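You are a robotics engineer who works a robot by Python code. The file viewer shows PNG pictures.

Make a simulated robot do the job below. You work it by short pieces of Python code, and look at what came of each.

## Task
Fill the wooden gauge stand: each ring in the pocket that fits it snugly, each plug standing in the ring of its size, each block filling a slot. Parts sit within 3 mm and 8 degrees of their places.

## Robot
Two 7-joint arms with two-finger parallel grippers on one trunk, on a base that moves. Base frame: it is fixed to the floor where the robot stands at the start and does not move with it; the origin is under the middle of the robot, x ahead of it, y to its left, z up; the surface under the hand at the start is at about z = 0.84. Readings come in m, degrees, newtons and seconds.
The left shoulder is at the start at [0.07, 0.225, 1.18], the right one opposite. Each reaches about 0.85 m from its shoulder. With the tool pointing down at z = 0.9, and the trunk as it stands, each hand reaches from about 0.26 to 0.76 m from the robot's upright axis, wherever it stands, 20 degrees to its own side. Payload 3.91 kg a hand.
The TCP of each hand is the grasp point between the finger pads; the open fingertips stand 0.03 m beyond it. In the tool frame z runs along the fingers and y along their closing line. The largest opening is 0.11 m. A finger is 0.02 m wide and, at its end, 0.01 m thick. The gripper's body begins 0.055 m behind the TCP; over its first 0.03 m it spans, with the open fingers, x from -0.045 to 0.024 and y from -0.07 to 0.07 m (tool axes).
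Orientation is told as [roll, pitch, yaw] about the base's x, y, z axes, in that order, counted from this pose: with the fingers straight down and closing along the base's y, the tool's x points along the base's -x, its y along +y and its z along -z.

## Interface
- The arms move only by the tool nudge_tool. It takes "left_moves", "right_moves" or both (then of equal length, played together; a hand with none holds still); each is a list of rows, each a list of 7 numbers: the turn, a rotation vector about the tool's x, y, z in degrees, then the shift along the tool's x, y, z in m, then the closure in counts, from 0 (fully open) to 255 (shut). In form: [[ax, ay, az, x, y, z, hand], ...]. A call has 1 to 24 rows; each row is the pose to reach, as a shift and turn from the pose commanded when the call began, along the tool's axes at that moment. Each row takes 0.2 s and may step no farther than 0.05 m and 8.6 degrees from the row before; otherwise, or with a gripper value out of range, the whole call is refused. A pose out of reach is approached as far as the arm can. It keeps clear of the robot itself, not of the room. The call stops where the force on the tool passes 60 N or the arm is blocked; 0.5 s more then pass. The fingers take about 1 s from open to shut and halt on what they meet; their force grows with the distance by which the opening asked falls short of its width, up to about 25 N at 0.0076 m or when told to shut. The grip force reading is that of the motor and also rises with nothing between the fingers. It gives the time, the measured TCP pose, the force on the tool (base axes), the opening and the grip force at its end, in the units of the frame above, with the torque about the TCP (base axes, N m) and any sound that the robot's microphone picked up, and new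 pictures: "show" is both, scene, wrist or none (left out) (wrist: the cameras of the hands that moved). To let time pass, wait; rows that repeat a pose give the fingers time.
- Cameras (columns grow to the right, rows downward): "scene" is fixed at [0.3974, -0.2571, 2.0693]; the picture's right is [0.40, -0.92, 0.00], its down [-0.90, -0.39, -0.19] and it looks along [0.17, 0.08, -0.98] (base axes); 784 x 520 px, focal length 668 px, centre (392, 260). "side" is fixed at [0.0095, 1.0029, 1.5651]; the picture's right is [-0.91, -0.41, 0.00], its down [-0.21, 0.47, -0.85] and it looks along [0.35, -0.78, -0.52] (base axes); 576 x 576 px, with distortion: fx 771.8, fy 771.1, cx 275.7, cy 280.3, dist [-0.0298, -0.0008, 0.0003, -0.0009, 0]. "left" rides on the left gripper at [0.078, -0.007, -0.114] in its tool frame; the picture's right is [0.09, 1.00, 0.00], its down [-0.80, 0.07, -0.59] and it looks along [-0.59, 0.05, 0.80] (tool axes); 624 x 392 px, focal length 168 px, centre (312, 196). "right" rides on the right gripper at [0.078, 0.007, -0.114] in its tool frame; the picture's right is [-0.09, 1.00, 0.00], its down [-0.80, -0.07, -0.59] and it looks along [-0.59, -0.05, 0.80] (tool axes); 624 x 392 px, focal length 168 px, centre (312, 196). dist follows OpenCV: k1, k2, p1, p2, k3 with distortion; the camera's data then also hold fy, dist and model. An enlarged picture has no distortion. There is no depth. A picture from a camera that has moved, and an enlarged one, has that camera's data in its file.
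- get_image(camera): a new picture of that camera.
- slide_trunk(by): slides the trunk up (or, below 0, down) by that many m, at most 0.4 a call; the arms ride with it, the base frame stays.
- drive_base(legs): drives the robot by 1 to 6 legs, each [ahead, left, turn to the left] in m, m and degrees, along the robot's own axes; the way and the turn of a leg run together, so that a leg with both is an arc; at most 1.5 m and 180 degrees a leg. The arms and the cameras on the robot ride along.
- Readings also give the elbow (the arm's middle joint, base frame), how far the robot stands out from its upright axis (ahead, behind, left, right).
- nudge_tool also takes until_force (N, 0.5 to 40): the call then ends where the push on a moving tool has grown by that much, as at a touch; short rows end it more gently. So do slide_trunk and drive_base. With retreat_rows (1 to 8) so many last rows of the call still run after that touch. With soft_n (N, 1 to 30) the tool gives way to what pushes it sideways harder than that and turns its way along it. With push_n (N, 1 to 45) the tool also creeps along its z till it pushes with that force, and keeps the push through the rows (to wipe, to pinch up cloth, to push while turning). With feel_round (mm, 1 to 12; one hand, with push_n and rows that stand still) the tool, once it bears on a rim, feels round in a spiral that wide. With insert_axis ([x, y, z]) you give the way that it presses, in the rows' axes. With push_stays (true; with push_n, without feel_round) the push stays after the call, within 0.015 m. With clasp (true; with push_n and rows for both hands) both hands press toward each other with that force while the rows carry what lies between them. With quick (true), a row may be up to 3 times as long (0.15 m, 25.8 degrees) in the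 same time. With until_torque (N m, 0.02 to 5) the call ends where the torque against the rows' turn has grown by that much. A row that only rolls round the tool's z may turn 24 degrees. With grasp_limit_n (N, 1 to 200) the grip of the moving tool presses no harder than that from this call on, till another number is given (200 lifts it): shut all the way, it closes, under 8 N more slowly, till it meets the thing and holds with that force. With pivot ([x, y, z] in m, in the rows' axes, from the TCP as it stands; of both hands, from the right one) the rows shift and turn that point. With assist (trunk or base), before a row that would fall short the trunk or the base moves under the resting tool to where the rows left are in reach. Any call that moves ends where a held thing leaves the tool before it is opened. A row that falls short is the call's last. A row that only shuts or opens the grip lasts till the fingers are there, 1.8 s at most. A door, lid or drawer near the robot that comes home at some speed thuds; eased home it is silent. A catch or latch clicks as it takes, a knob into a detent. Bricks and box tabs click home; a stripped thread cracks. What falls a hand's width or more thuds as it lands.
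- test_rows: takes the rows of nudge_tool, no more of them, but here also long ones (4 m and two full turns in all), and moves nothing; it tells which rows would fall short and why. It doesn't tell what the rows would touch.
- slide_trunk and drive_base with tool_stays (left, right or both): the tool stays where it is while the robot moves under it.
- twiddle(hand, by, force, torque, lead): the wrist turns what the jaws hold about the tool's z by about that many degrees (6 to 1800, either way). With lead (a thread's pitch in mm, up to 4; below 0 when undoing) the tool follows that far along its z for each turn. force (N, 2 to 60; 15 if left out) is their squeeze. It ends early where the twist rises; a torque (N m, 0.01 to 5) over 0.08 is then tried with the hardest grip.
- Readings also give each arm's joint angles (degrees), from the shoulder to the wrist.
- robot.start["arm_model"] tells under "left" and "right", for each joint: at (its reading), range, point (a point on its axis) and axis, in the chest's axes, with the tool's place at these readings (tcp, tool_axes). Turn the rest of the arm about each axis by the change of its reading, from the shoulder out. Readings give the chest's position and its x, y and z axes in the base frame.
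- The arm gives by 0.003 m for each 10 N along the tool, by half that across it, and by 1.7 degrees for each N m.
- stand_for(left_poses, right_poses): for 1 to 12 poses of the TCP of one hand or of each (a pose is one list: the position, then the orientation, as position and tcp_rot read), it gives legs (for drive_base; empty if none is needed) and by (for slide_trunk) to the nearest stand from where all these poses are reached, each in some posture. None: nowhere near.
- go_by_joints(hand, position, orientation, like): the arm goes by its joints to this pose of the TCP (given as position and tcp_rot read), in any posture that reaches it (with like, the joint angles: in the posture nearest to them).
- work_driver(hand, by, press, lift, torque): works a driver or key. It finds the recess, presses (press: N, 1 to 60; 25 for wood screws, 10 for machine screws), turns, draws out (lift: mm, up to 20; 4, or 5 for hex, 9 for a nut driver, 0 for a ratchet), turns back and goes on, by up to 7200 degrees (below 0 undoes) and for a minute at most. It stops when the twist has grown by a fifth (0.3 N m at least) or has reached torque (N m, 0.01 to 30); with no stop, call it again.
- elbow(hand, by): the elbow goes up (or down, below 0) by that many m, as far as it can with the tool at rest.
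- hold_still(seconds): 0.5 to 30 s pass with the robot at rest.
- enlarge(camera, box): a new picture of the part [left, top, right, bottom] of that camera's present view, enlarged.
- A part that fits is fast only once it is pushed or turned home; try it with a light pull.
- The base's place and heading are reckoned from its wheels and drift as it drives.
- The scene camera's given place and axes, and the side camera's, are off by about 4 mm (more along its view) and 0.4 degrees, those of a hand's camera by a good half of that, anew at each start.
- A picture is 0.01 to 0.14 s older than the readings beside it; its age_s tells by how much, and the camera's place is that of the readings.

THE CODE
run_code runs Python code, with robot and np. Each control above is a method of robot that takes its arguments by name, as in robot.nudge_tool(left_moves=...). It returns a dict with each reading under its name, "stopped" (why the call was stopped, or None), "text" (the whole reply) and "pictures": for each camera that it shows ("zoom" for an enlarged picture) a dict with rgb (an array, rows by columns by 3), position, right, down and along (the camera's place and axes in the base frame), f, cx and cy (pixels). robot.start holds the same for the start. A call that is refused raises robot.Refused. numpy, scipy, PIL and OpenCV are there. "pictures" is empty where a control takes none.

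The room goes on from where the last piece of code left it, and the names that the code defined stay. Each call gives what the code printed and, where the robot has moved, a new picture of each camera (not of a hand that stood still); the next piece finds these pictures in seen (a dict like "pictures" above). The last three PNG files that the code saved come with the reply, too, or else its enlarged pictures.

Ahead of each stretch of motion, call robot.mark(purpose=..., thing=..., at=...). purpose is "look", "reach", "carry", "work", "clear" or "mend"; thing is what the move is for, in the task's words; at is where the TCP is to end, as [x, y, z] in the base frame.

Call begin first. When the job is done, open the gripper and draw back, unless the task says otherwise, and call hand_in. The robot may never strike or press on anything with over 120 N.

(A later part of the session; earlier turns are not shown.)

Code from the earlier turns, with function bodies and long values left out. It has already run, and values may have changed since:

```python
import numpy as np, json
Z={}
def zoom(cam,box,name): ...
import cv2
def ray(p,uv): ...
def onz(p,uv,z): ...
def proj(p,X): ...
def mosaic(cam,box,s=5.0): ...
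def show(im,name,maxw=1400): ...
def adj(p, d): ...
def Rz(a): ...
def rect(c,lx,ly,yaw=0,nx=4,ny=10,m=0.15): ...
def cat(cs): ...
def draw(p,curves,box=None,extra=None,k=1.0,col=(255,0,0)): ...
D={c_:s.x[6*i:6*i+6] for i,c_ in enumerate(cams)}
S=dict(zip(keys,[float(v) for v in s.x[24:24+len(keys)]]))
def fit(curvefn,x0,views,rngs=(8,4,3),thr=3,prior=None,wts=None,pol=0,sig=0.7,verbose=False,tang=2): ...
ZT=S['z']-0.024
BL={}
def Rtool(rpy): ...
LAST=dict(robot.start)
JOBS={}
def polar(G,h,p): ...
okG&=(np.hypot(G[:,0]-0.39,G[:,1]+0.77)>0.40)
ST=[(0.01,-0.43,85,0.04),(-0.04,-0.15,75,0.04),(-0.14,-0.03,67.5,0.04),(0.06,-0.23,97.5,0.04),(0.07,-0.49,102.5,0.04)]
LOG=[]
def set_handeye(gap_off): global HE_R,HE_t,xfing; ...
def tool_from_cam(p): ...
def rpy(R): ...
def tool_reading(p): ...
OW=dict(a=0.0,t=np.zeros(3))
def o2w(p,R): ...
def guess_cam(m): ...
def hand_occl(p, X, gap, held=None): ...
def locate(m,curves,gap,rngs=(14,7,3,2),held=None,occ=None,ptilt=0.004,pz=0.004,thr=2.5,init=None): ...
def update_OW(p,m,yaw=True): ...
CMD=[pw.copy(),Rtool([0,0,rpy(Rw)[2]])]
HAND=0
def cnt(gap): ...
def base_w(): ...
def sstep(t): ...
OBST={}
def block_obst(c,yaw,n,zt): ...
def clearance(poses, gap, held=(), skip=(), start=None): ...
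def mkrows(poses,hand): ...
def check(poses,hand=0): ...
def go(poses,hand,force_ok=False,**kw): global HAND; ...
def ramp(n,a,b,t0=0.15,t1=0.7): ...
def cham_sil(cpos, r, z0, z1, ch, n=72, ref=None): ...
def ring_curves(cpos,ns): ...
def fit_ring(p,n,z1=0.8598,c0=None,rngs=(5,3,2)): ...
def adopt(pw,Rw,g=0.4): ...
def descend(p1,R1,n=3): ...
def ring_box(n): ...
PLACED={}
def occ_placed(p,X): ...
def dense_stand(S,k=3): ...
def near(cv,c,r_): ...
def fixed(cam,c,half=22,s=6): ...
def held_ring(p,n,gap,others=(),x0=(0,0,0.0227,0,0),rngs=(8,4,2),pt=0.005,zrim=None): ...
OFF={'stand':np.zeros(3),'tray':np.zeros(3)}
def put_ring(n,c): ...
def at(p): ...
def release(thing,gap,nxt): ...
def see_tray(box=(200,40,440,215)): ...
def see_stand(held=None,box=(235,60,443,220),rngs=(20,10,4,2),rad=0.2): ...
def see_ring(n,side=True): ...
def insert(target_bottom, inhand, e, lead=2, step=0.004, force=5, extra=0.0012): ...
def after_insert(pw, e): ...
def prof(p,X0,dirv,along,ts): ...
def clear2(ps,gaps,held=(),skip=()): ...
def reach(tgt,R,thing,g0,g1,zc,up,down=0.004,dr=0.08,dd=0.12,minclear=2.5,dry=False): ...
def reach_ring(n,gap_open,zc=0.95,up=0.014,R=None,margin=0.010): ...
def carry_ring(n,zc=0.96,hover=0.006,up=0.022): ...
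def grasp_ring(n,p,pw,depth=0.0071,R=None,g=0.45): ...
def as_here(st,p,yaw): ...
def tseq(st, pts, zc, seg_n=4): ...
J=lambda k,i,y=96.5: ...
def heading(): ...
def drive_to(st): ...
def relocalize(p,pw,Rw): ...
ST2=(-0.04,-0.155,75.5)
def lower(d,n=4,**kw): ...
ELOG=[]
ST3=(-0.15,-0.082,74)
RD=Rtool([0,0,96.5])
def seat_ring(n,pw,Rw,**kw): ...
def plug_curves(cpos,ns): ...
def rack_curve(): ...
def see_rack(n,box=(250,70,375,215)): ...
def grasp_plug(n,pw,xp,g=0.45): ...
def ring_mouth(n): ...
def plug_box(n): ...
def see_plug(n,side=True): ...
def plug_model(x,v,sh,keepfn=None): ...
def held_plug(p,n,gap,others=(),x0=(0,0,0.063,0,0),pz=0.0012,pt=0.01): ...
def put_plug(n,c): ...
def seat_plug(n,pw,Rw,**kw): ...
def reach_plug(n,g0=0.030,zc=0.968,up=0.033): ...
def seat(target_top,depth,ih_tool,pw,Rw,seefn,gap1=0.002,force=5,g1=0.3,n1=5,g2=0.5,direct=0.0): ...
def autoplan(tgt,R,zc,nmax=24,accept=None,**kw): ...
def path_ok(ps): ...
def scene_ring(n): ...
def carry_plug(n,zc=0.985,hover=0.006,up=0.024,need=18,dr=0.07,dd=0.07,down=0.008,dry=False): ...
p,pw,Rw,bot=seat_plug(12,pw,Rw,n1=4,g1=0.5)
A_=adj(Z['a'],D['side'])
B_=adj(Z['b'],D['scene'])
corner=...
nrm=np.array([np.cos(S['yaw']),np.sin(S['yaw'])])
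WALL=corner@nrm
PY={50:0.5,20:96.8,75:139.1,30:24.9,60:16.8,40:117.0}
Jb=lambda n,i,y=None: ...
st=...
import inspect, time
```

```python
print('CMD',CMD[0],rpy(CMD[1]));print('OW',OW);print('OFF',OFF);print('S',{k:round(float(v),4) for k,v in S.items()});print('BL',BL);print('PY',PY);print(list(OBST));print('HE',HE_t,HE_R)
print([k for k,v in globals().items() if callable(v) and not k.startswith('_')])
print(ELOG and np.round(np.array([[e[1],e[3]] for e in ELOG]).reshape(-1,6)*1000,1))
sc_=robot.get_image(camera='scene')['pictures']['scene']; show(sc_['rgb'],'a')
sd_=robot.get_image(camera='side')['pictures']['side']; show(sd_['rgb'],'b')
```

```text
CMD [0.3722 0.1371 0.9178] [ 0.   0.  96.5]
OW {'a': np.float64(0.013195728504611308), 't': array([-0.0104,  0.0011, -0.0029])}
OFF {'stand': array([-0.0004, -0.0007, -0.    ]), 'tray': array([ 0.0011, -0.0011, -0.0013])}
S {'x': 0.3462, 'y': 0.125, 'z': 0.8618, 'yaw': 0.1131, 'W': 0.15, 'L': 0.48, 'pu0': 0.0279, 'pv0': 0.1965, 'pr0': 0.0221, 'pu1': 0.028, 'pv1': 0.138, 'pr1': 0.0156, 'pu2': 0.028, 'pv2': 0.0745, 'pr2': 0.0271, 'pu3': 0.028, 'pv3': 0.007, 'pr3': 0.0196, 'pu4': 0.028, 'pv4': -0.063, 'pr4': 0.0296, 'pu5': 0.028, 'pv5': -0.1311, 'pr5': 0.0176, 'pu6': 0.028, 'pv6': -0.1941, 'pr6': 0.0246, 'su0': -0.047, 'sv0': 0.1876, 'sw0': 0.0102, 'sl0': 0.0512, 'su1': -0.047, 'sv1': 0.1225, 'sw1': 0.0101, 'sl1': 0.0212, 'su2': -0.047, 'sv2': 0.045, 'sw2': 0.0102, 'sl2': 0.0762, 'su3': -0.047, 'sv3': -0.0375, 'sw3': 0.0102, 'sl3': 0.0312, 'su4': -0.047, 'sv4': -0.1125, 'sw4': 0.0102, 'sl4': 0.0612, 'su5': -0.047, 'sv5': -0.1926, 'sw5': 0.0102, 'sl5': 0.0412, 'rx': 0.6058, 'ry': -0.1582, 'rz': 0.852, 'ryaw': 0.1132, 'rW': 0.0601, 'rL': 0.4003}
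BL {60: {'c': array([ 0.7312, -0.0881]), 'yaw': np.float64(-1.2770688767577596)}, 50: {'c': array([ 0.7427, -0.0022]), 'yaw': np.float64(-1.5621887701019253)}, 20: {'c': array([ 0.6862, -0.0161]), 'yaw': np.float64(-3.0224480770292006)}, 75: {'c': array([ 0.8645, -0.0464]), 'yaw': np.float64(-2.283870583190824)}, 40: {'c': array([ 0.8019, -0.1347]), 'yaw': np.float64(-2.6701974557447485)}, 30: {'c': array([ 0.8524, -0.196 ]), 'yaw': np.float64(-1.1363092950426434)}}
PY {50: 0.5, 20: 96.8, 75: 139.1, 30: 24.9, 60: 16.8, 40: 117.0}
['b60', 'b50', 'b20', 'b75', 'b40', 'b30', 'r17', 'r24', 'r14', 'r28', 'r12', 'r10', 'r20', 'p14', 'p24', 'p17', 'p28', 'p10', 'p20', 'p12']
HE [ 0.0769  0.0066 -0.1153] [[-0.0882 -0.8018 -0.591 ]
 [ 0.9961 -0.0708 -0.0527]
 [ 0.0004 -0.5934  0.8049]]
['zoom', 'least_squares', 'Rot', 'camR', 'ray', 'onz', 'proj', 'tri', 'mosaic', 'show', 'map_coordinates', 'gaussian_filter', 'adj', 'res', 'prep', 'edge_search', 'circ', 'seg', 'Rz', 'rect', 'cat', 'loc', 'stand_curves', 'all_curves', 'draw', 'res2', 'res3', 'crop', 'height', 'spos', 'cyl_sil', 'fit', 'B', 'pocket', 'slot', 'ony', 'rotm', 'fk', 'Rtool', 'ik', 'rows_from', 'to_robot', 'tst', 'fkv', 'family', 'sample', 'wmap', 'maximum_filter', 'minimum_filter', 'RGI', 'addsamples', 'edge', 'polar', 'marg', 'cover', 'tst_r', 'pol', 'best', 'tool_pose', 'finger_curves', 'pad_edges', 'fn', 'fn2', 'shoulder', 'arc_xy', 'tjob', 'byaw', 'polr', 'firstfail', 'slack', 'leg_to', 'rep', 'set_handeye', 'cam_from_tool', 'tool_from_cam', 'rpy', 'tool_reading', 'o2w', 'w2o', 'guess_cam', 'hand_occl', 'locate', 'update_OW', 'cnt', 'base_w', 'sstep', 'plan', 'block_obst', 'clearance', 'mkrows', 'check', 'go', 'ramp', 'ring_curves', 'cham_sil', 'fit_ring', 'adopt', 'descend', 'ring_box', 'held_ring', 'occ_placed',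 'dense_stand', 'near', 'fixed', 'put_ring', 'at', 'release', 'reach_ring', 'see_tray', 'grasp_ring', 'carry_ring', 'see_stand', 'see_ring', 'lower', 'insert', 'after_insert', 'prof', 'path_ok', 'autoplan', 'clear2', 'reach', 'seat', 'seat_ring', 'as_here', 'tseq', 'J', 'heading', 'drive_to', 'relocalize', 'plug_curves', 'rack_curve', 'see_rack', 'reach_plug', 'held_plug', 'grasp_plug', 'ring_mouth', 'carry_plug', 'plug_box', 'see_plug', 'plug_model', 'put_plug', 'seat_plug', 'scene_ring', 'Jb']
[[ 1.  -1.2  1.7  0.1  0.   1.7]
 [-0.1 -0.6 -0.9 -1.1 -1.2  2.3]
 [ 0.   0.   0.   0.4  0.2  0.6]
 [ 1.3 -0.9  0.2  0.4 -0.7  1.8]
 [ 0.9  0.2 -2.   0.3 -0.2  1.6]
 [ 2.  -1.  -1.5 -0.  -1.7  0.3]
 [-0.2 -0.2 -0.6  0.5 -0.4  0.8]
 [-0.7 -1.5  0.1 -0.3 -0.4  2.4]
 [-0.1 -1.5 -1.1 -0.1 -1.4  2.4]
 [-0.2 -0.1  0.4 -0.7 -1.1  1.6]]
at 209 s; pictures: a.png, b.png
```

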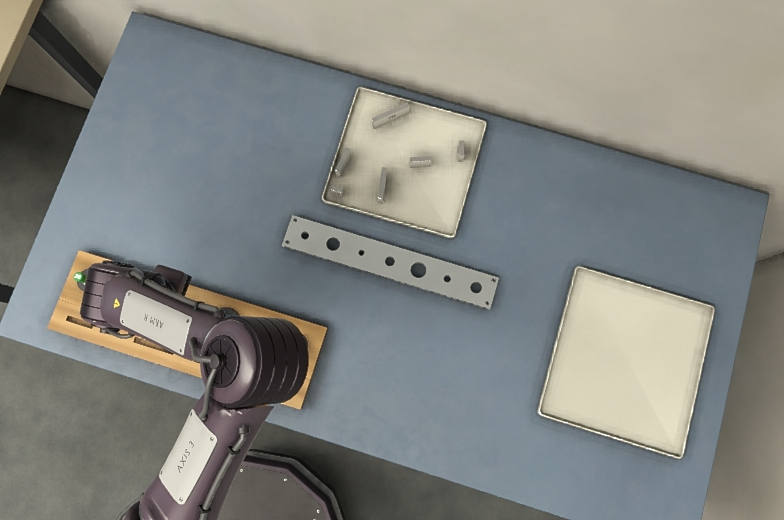

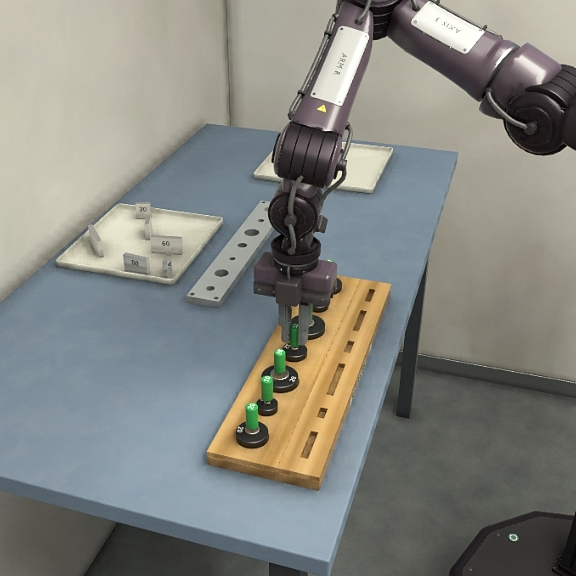

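```python
print(ST2,ST3)
psc=adj(sc_,D['scene'])
for uv_ in [(2,336),(560,519),(133,12),(768,193)]:
    X_=onz(psc,np.array(uv_,float),0.838); print(uv_,X_,np.dot(np.ravel(X_)[:2],nrm[:2]))
for st in [ST2,ST3,(0.06,-0.23,97.5),(0.07,-0.24,100),(0.07,-0.47,100),(0.07,-0.49,102.5)]: print(st,np.dot(st[:2],nrm[:2]))
ims=[]
for cam in ['scene','side']:
    m_=fixed(cam,np.array([0.78,-0.09,0.86]),half=85,s=5)
    cs=[cat(rect((*BL[n]['c'],0.877),0.009,n/1000,BL[n]['yaw'])) for n in BL]
    ims.append(draw(m_,cs,box=[0,0,850,850]))
show(np.hstack(ims),'a',1700)
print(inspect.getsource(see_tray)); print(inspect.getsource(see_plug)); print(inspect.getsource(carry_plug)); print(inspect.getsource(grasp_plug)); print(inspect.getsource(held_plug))
```

```text
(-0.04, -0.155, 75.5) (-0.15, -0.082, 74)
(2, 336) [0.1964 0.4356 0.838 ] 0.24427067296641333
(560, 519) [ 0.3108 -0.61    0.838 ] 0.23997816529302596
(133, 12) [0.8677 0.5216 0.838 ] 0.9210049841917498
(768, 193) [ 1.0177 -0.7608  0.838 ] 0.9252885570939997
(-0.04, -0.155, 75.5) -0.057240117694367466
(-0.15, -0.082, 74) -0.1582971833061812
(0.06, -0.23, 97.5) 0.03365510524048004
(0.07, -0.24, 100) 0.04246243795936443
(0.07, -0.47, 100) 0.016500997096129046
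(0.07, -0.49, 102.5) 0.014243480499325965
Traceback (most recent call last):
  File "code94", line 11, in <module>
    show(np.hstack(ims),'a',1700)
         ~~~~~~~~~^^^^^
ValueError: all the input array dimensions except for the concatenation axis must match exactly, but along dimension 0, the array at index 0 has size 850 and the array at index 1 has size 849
at 209 s; pictures: 1107_zoom.png, 1108_zoom.png, 1109_zoom.png
```

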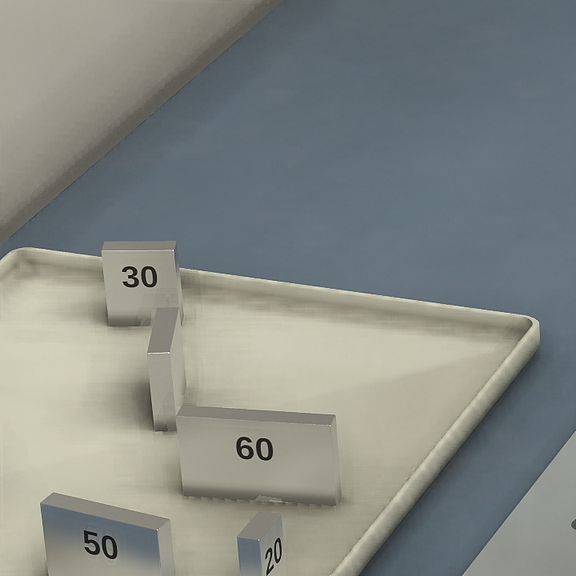

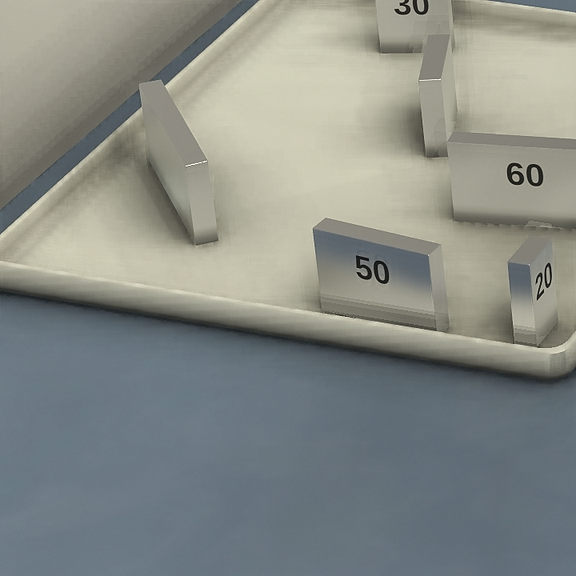

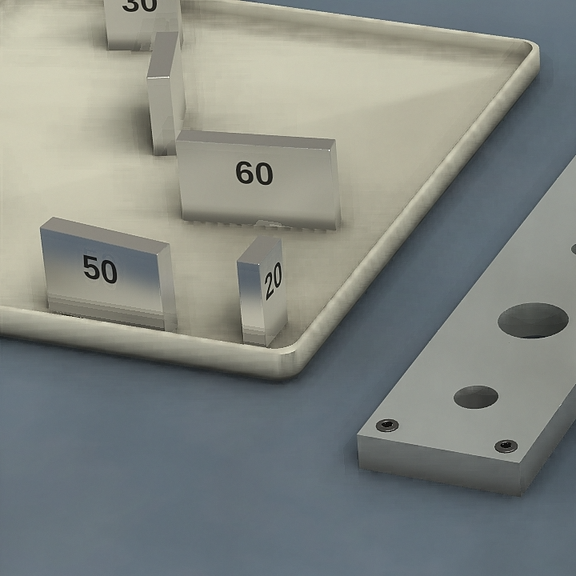

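```python
show(np.hstack([i[:845,:845] for i in ims]),'a',1700)
print(ST, okG.shape if hasattr(okG,'shape') else okG)
print([ (l['clock'],l['robot x, y, heading']) for i,l in enumerate(LOG) if i==0 or l['robot x, y, heading']!=LOG[i-1]['robot x, y, heading']][:60:6])
l_=robot.get_image(camera='left')['pictures']['left']['rgb']; r_=robot.get_image(camera='right')['pictures']['right']['rgb']
show(np.vstack([l_,r_]),'b')
show(np.hstack([robot.start['pictures']['side']['rgb'],cv2.copyMakeBorder(robot.start['pictures']['scene']['rgb'],0,56,0,0,0)]),'c')
```

```text
[(0.01, -0.43, 85, 0.04), (-0.04, -0.15, 75, 0.04), (-0.14, -0.03, 67.5, 0.04), (0.06, -0.23, 97.5, 0.04), (0.07, -0.49, 102.5, 0.04)] (52910,)
[(1.1, [0.0016, -0.0002, -0.2]), (77.4, [-0.0299, -0.1618, 74.8]), (116.4, [-0.1439, -0.0795, 73.2])]
at 209 s; pictures: a.png, b.png, c.png
```

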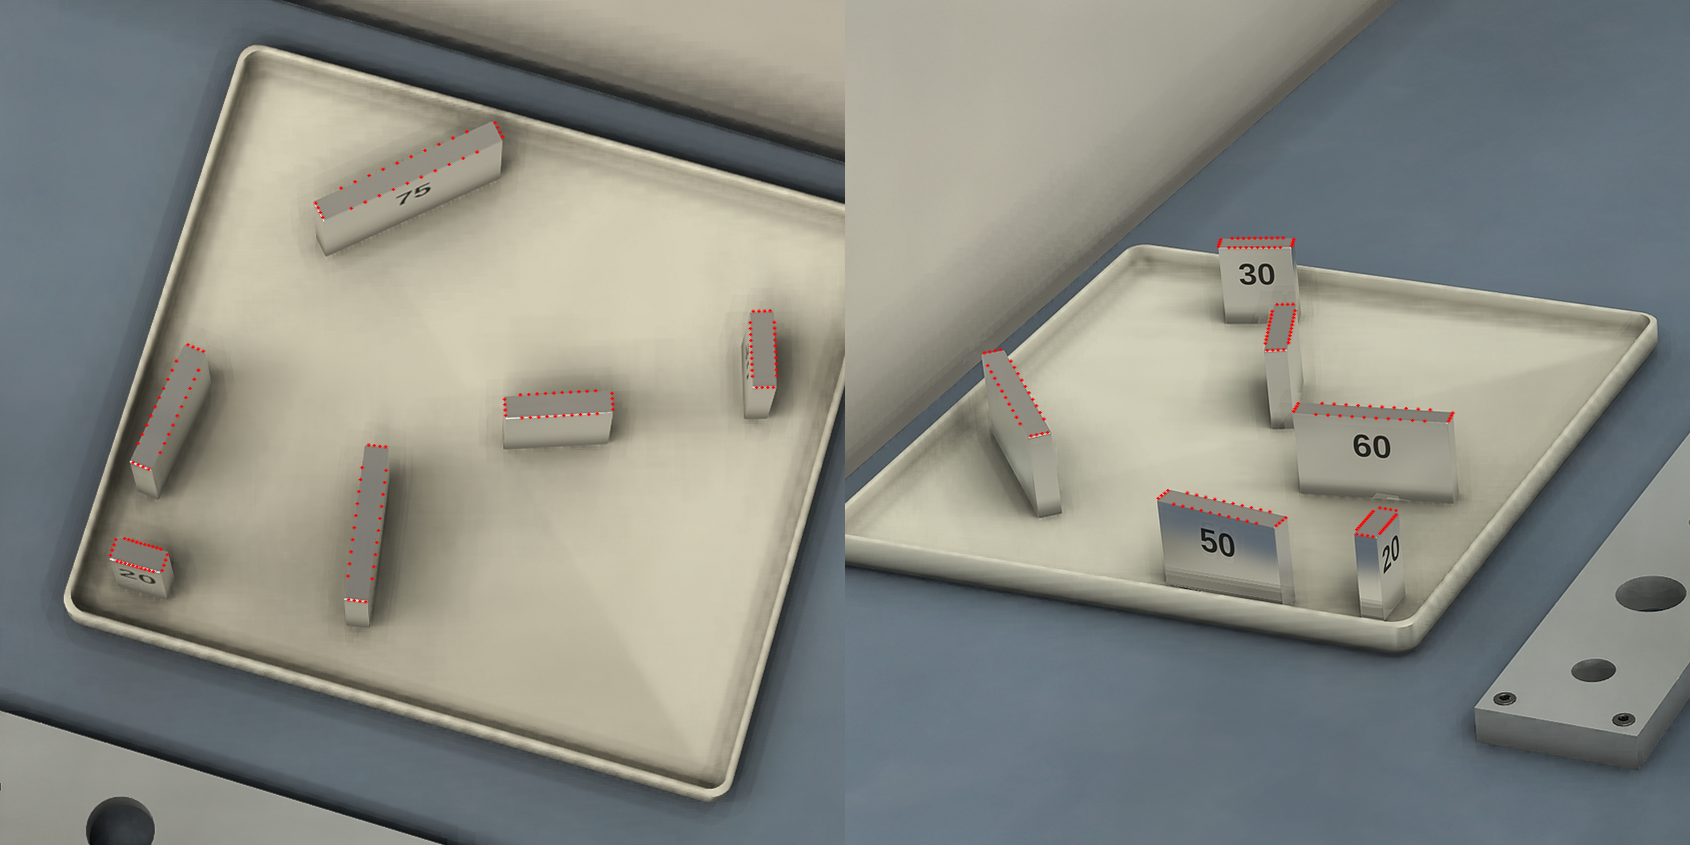

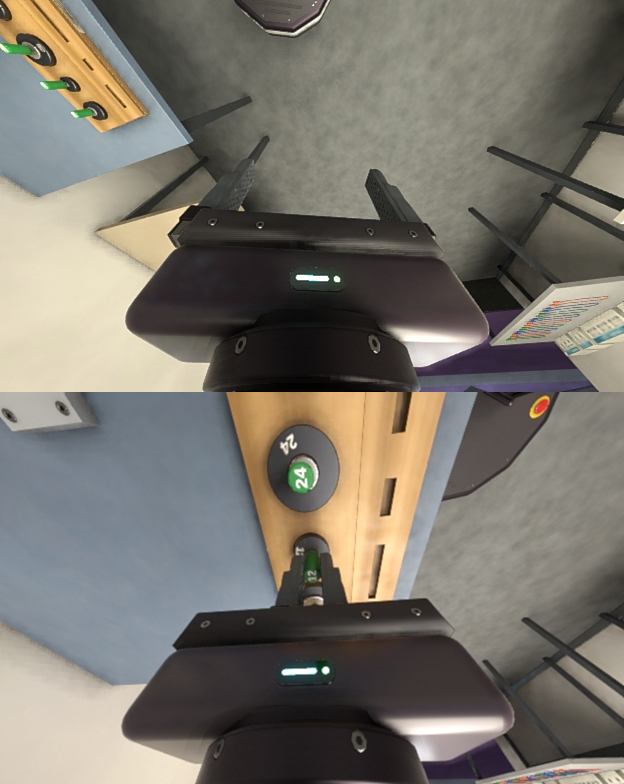

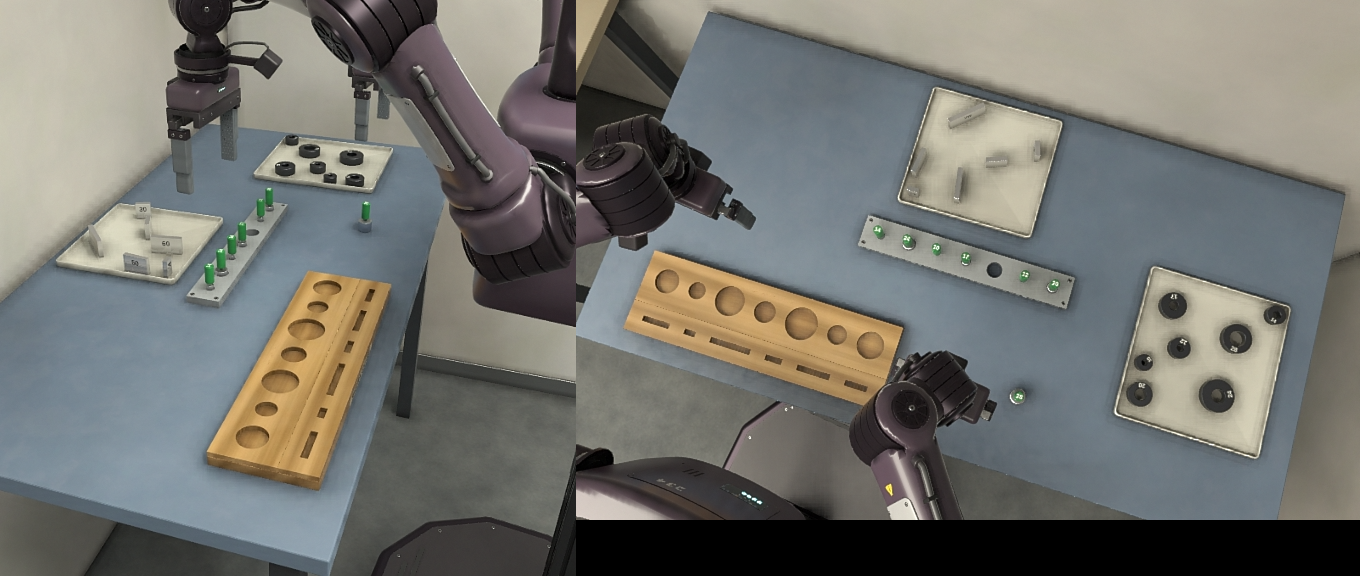

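```python
ST4=(0.06,-0.23,97.5)
p0=CMD[0].copy(); h0=cnt(0.031); top=np.r_[p0[:2],0.985]
ps=[(p0.copy(),CMD[1])]+[(p0+(top-p0)*sstep(i/6),CMD[1]) for i in range(1,7)]
print(clear2(ps,[0.031]*7))
robot.mark(purpose='clear',thing='plug 12',at=at(top))
r=go(ps,[h0]*7)
assert r['stopped'] is None and r['right_finger_gap']>0.028
robot.mark(purpose='reach',thing='block 50',at=at([*BL[50]['c'],0.888]))
r=drive_to(ST4); time.sleep(3)
print(CMD[0],rpy(CMD[1]))
```

```text
[('p12', 6.0), ('r12', 15.8), ('r28', 31.5), ('p28', 45.4)]
7 rows 2.5 s t 211.4 stop: None pos [0.3829, 0.1321, 0.9868] [0.1, 0.0, 95.6] F [0.4, -0.3, -0.5] T [-0.03, -0.02, 0.0] gap 0.0306 0.0 q [1.0, 121.5, -16.9, 119.2, -60.6, 20.0, 97.1] chest [-0.139, -0.0744, 1.2207] {"right joints allow a turn about the tool's z of": [80.0, -280.0]}
leg [-0.134 -0.225 23.544]
t 213.8 stop: None pos [0.4641, 0.1762, 0.9868] [0.1, -0.1, 118.9] F [-0.2, -0.3, 0.9] T [0.0, 0.0, 0.0] gap 0.0306 0.0 q [0.9, 121.5, -16.8, 119.2, -60.6, 20.0, 97.1] chest [0.065, -0.2208, 1.2204] {}
base [ 0.0564 -0.2212 97.3561]
[0.4541 0.1853 0.985 ] [  0.       0.     119.6444]
at 214 s; pictures: scene, right, left, side
```

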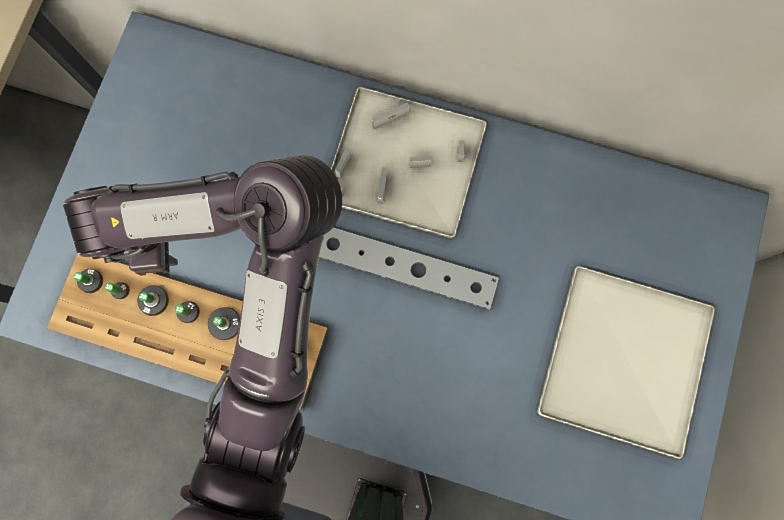

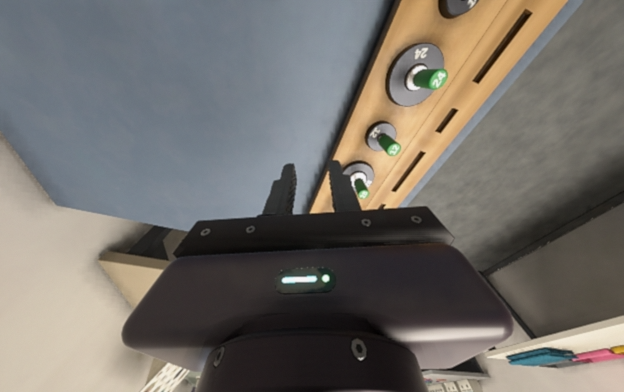

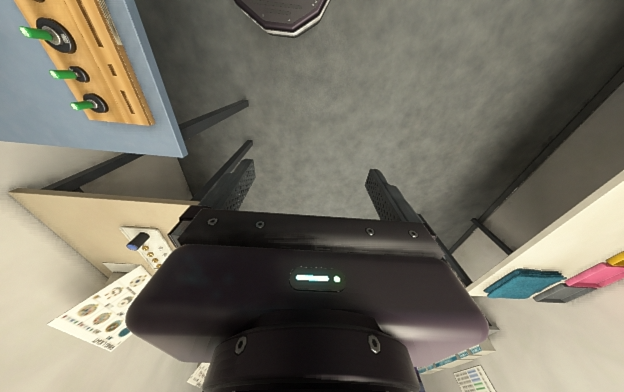

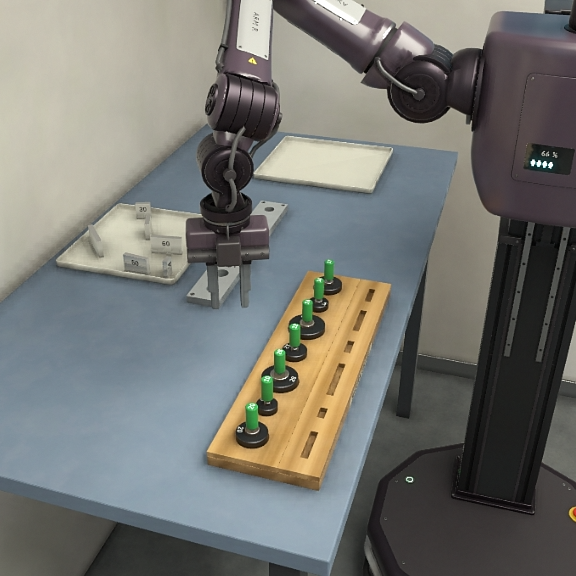

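```python
m=mosaic('right',(300,0,580,220),5); g=guess_cam(m)
cv=near(dense_stand(S),CMD[0],0.25)
p,info=locate(m,cv,LAST['right_finger_gap'],(45,30,20,10,4,2),init=g,occ=occ_placed,ptilt=0.002)
p,info=locate(m,cv,LAST['right_finger_gap'],(8,4,2),init=p,occ=occ_placed,ptilt=0.002)
pw,Rw=tool_from_cam(p); print(info,locate.sd*1000,pw,rpy(Rw),pw-CMD[0],rpy(tool_from_cam(g)[1]))
show(draw(p,[(cv[0][locate.ok],0)],[0,0,1400,1100]),'a')
```

```text
(411, 411, 0.08) [0.1463 0.1635 0.1958 0.4651 0.7558 0.28  ] [0.4557 0.1791 0.9848] [  0.1318  -0.194  119.7014] [ 0.0016 -0.0062 -0.0002] [  0.0409  -0.0667 119.7308]
at 214 s; pictures: a.png
```

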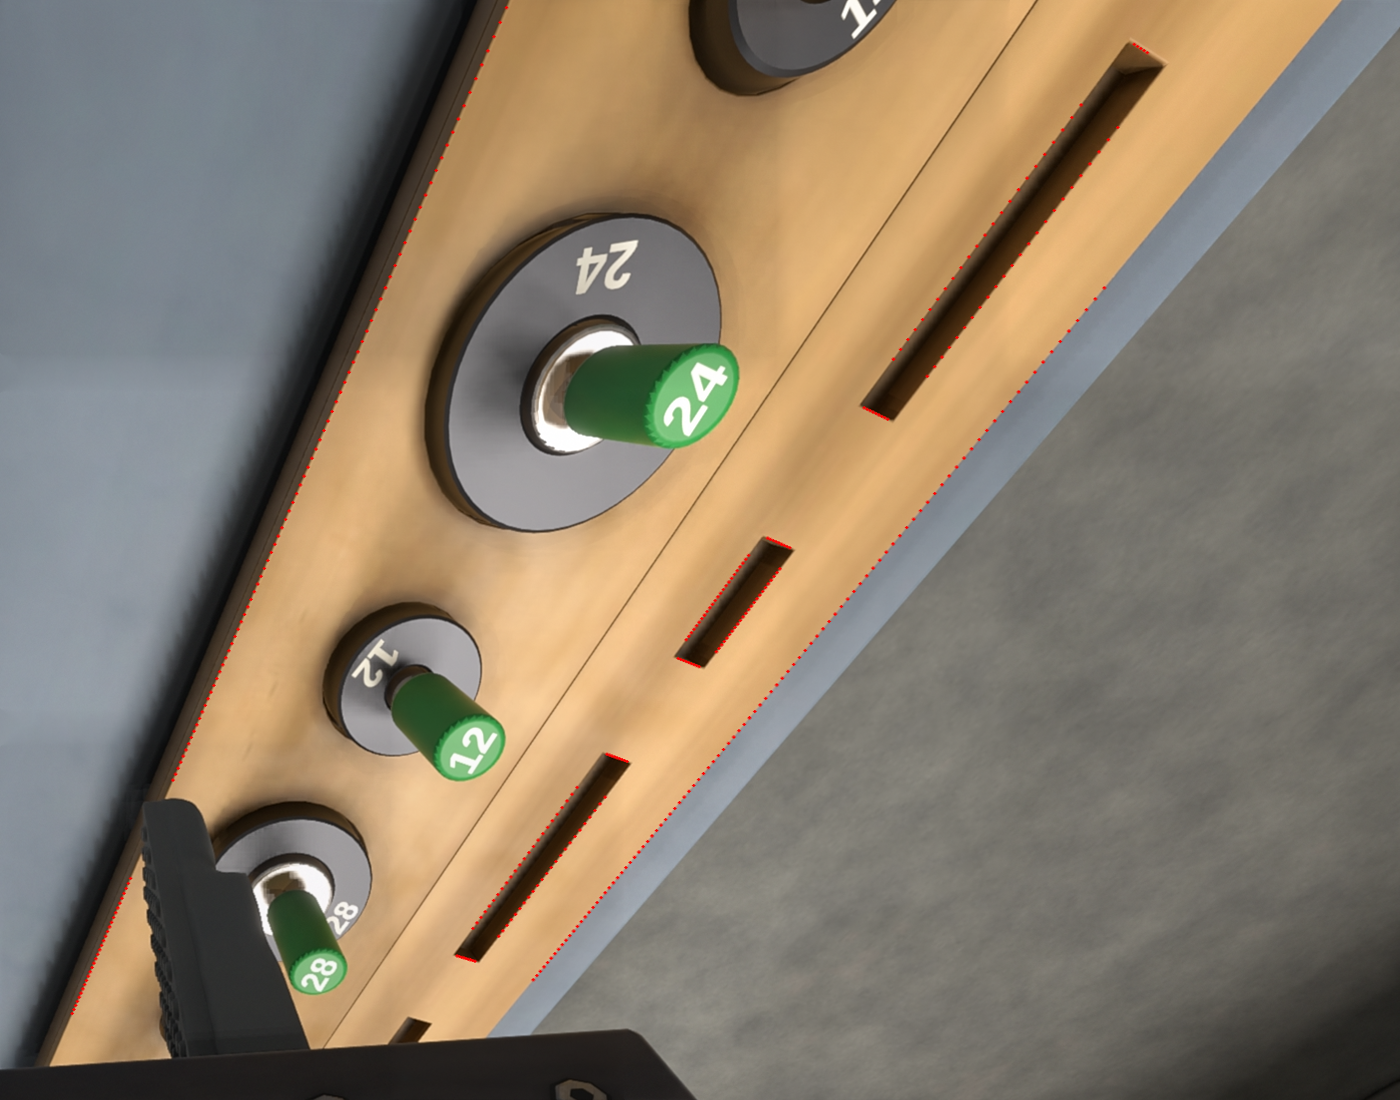

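```python
relocalize(p,pw,Rw); OFF['tray']=np.array([0.0005,-0.0005,-0.001])
INB={50,20,75,30,60,40}; GZ=0.888; GO={n:0.0 for n in INB}   # GO: grip point along tool x from the block's middle
def bpoint(n,z): return np.r_[BL[n]['c'],z]+Rtool([0,0,PY[n]])@[GO[n],0,0]
def wall_clear(ps):
    pts=np.array([[0.102,-0.008,-0.115],[0.102,0.022,-0.115],[0.024,0.07,-0.07],[0.024,-0.07,-0.07],[-0.024,0.07,-0.07],[-0.024,-0.07,-0.07],[-0.045,0.03,-0.07],[-0.045,-0.03,-0.07]])
    return round(1000*min((WALL-(p_+pts@R_.T)[:,:2]@nrm[:2]).min() for p_,R_ in ps),1)
tgt=bpoint(50,0.917)-OFF['tray']; R=Rtool([0,0,PY[50]])
ps=autoplan(tgt,R,0.985,24,up=0,down=0.004,dr=0.05,dd=0.2); print(clear2(ps,[0.031]*len(ps)),wall_clear(ps))
for p_,R_ in ps[::2]: print(p_,rpy(R_).round(1))
```

```text
drift 0.73 [-0.006 -0.001 -0.003] cmd yaw [  0.     0.   119.62] base [ 0.0607 -0.2234 97.3269]
w 0.0 1 rows 19 a 0.01 L 0.367
[('b50', 11.0), ('b20', 34.1), ('b60', 40.6), ('p12', 60.3)] 144.7
[0.4623 0.1749 0.9849] [  0.    0.  118.1]
[0.4988 0.1519 0.985 ] [  0.   0. 107.]
[0.5358 0.1285 0.985 ] [ 0.   0.  91.6]
[0.5677 0.1085 0.985 ] [ 0.   0.  76.2]
[0.5977 0.0895 0.985 ] [ 0.   0.  60.7]
[0.6276 0.0707 0.9846] [ 0.   0.  45.3]
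[0.6592 0.0507 0.9809] [ 0.   0.  29.9]
[0.6955 0.0278 0.9705] [ 0.   0.  14.5]
[0.7358 0.0024 0.9417] [0.  0.  1.9]
[ 0.7422 -0.0017  0.918 ] [0.  0.  0.5]
at 214 s; pictures: scene, side
```

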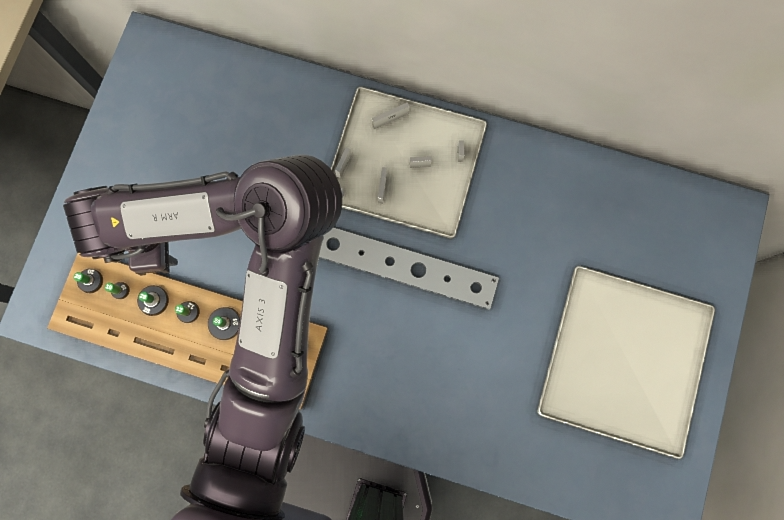

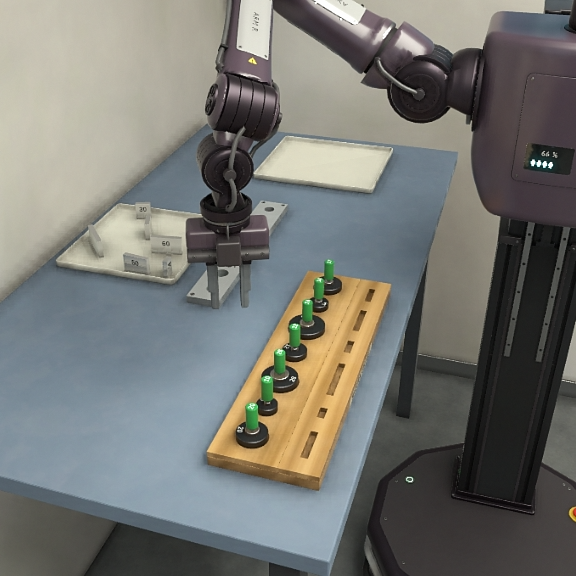

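```python
robot.mark(purpose='reach',thing='block 50',at=at(bpoint(50,GZ)))
r=go(ps,HAND)
def btop(c,yaw,n,z=0.877,k=1): return cat(rect((c[0],c[1],z),0.009,n/1000,yaw,4*k,max(6,n//3)*k,0.08))
def tray_blocks(): return cat([btop(BL[n]['c'],BL[n]['yaw'],n) for n in sorted(INB)])
m=mosaic('right',(190,0,440,220),5); g=guess_cam(m)
show(draw(g,[tray_blocks(),rack_curve()],[0,0,1250,1100]),'a')
```

```text
19 rows 4.2 s t 218.0 stop: None pos [0.7486, -0.0077, 0.9208] [0.3, 0.2, -0.2] F [0.5, -0.2, -0.5] T [-0.01, 0.0, 0.0] gap 0.0306 0.0 q [38.7, 121.2, -83.3, 85.6, -51.1, 26.8, 162.2] chest [0.0655, -0.2213, 1.2204] {"right joints allow a turn about the tool's z of": [20.0, -360.0]}
at 218 s; pictures: scene, right, side, a.png
```

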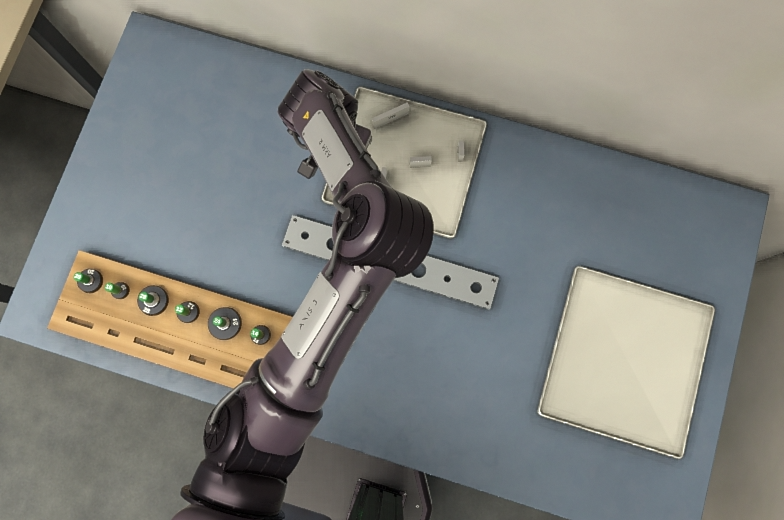

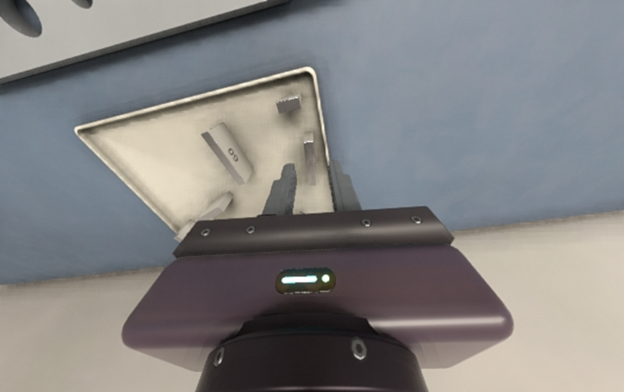

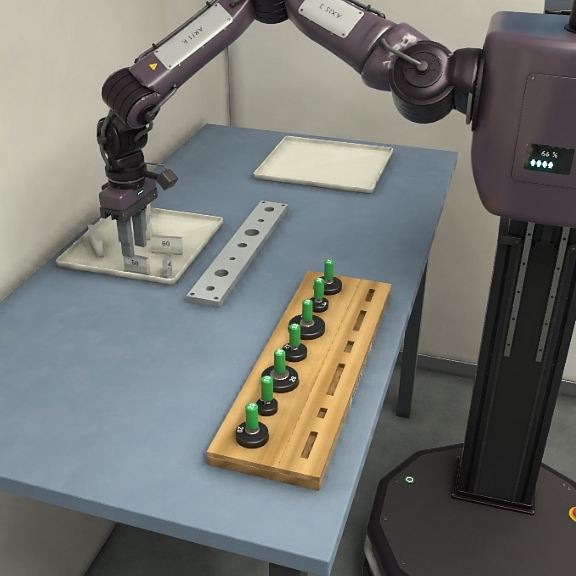

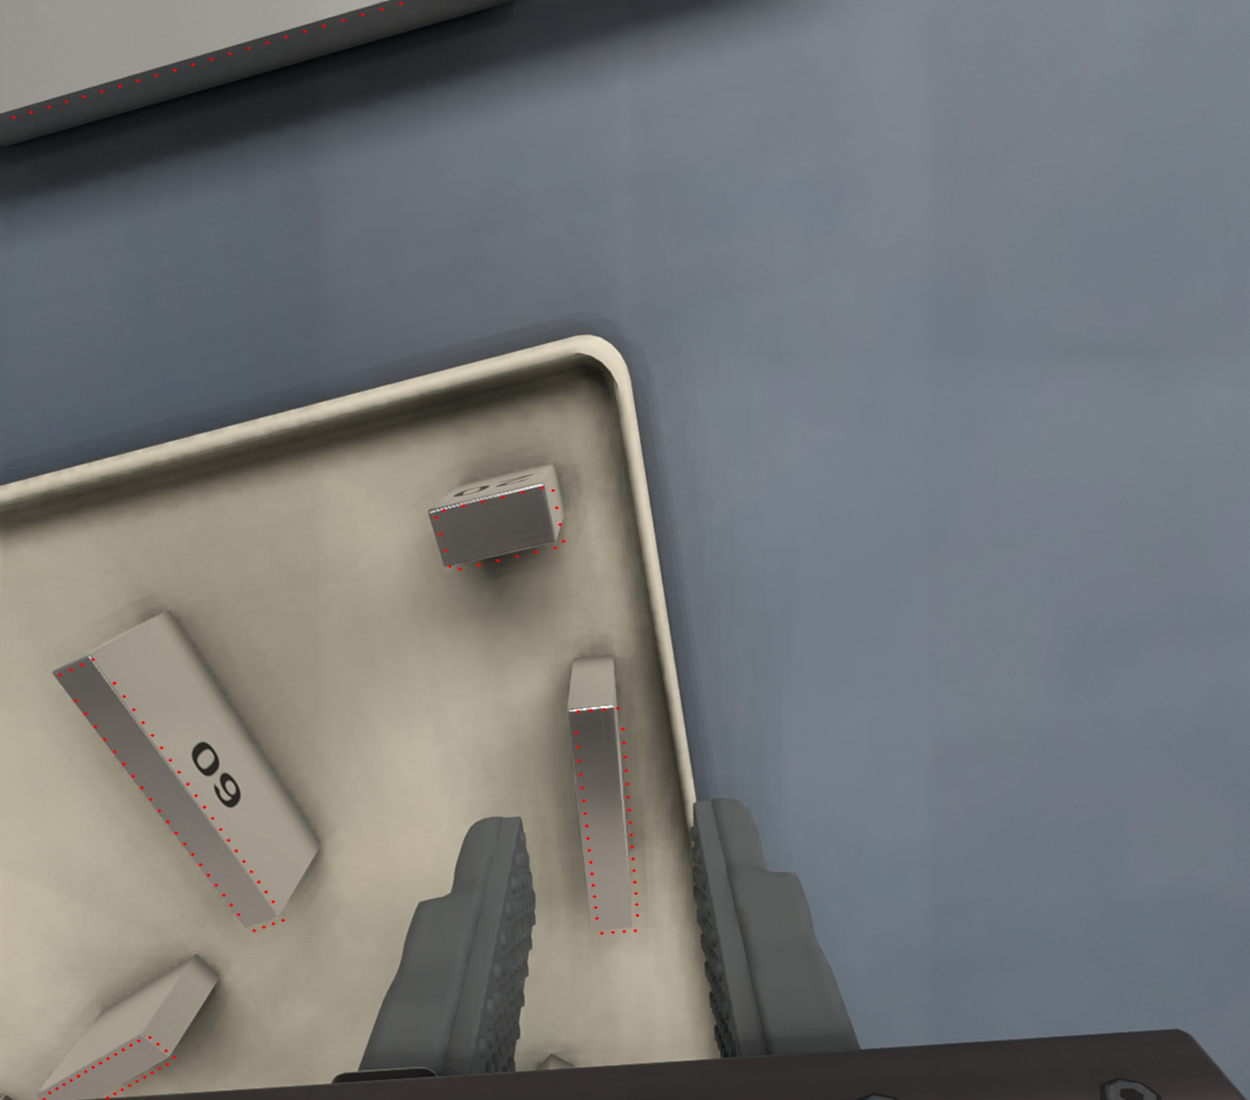

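```python
BH=0.035; BT=0.009
def box_edges(cl,L,t=BT,h=BH,kind='sil',step=0.0012,mg=0.0008,bev=0.0001):
    # box frame: x along the block, y across, z up from its bottom; cl: camera in that frame
    hs=np.array([L/2,t/2,h/2]); c=np.array([0,0,h/2]); q=cl-c; X=[];T=[];ID=[]
    for ax in range(3):
        a,b=[i for i in range(3) if i!=ax]
        for sa in(1,-1):
            for sb in(1,-1):
                va,vb=sa*q[a]>hs[a],sb*q[b]>hs[b]
                if (va!=vb) or (kind=='all' and va and vb):
                    ts=np.linspace(-hs[ax]+mg,hs[ax]-mg,max(5,int(2*hs[ax]/step))); P=np.zeros((len(ts),3)); P[:,ax]=ts; P[:,a]=sa*(hs[a]-bev); P[:,b]=sb*(hs[b]-bev)
                    X.append(P+c); T.append(np.tile(np.eye(3)[ax],(len(ts),1))); ID.append(np.tile([ax,sa,sb,va and vb],(len(ts),1)))
    box_edges.id=np.concatenate(ID)
    return np.concatenate(X),np.concatenate(T)
def bframe(c,yaw): return np.array([c[0],c[1],0.8418]),Rz(yaw+np.pi/2)
def bsil(p,c,yaw,n,kind='sil',**kw):
    o,R_=bframe(c,yaw); X,T=box_edges((p['position']-o)@R_,n/1000,kind=kind,**kw); return X@R_.T+o,T@R_.T
def see_blocks(n,box=(170,0,450,225)):
    m=mosaic('right',box,5); g=guess_cam(m); gap=LAST['right_finger_gap']; p=g
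    for rngs in[(20,10,5),(4,2)]:
        cv=cat([bsil(p,BL[k]['c'],BL[k]['yaw'],k,step=0.002) for k in sorted(INB)]+[rack_curve()])
        p,info=locate(m,cv,gap,rngs,init=p,ptilt=0.0015,pz=0.002)
    pw,Rw=tool_from_cam(p); print('fit',info,(locate.sd[:3]*1000).round(2),'W',pw,rpy(Rw).round(2),'W-cmd',((pw-CMD[0])*1000).round(2),'W-reading',((pw-o2w(*tool_reading(m))[0])*1000).round(2))
    ok0=locate.ok.copy()
    o,R_=bframe(BL[n]['c'],BL[n]['yaw']); X,T=box_edges((p['position']-o)@R_,n/1000); k=~hand_occl(p,X@R_.T+o,gap); X,T=X[k],T[k]
    def fn(x,p_): o,R_=bframe(x[:2],x[2]); return X@R_.T+o,T@R_.T
    x,inf=fit(fn,[*BL[n]['c'],BL[n]['yaw']],[p],(6,3,2),thr=2)
    print('block',x[:2],'vs model',((x[:2]-BL[n]['c'])*1000).round(2),np.degrees(x[2]-BL[n]['yaw']).round(2),inf)
    show(draw(p,[(cv[0][ok0],0)],[0,0,1400,1125],extra=proj(p,fn(x,p)[0])),'a')
    return p,pw,Rw,x
p,pw,Rw,xb=see_blocks(50)
# size check
o,R_=bframe(xb[:2],xb[2]); cl=(p['position']-o)@R_
def fn(x,p_):
    o,R_=bframe(x[:2],x[2]); X,T=box_edges(cl,0.05); X=X*[x[3]/0.05,x[4]/BT,x[5]/BH]; return X@R_.T+o,T@R_.T
print(fit(fn,[*xb,0.05,BT,BH],[p],(3,2),thr=2,prior=lambda x:(x[5:]-BH)/0.001),fit.sd)
```

```text
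fit (265, 244, 0.28) [0.11 0.11 0.06] W [ 0.7423 -0.0004  0.9199] [0.22 0.1  0.81] W-cmd [0.1  1.26 1.87] W-reading [0.35 1.38 0.29]
block [ 0.7427 -0.0022] vs model [-0.04  0.  ] -0.03 [(132, 129, 0.27)]
(array([ 0.7435, -0.0022, -1.5636,  0.0503,  0.0092,  0.0335]), [(141, 132, 0.16)]) [0.0002 0.     0.0011 0.0004 0.     0.0006]
at 218 s; pictures: a.png
```

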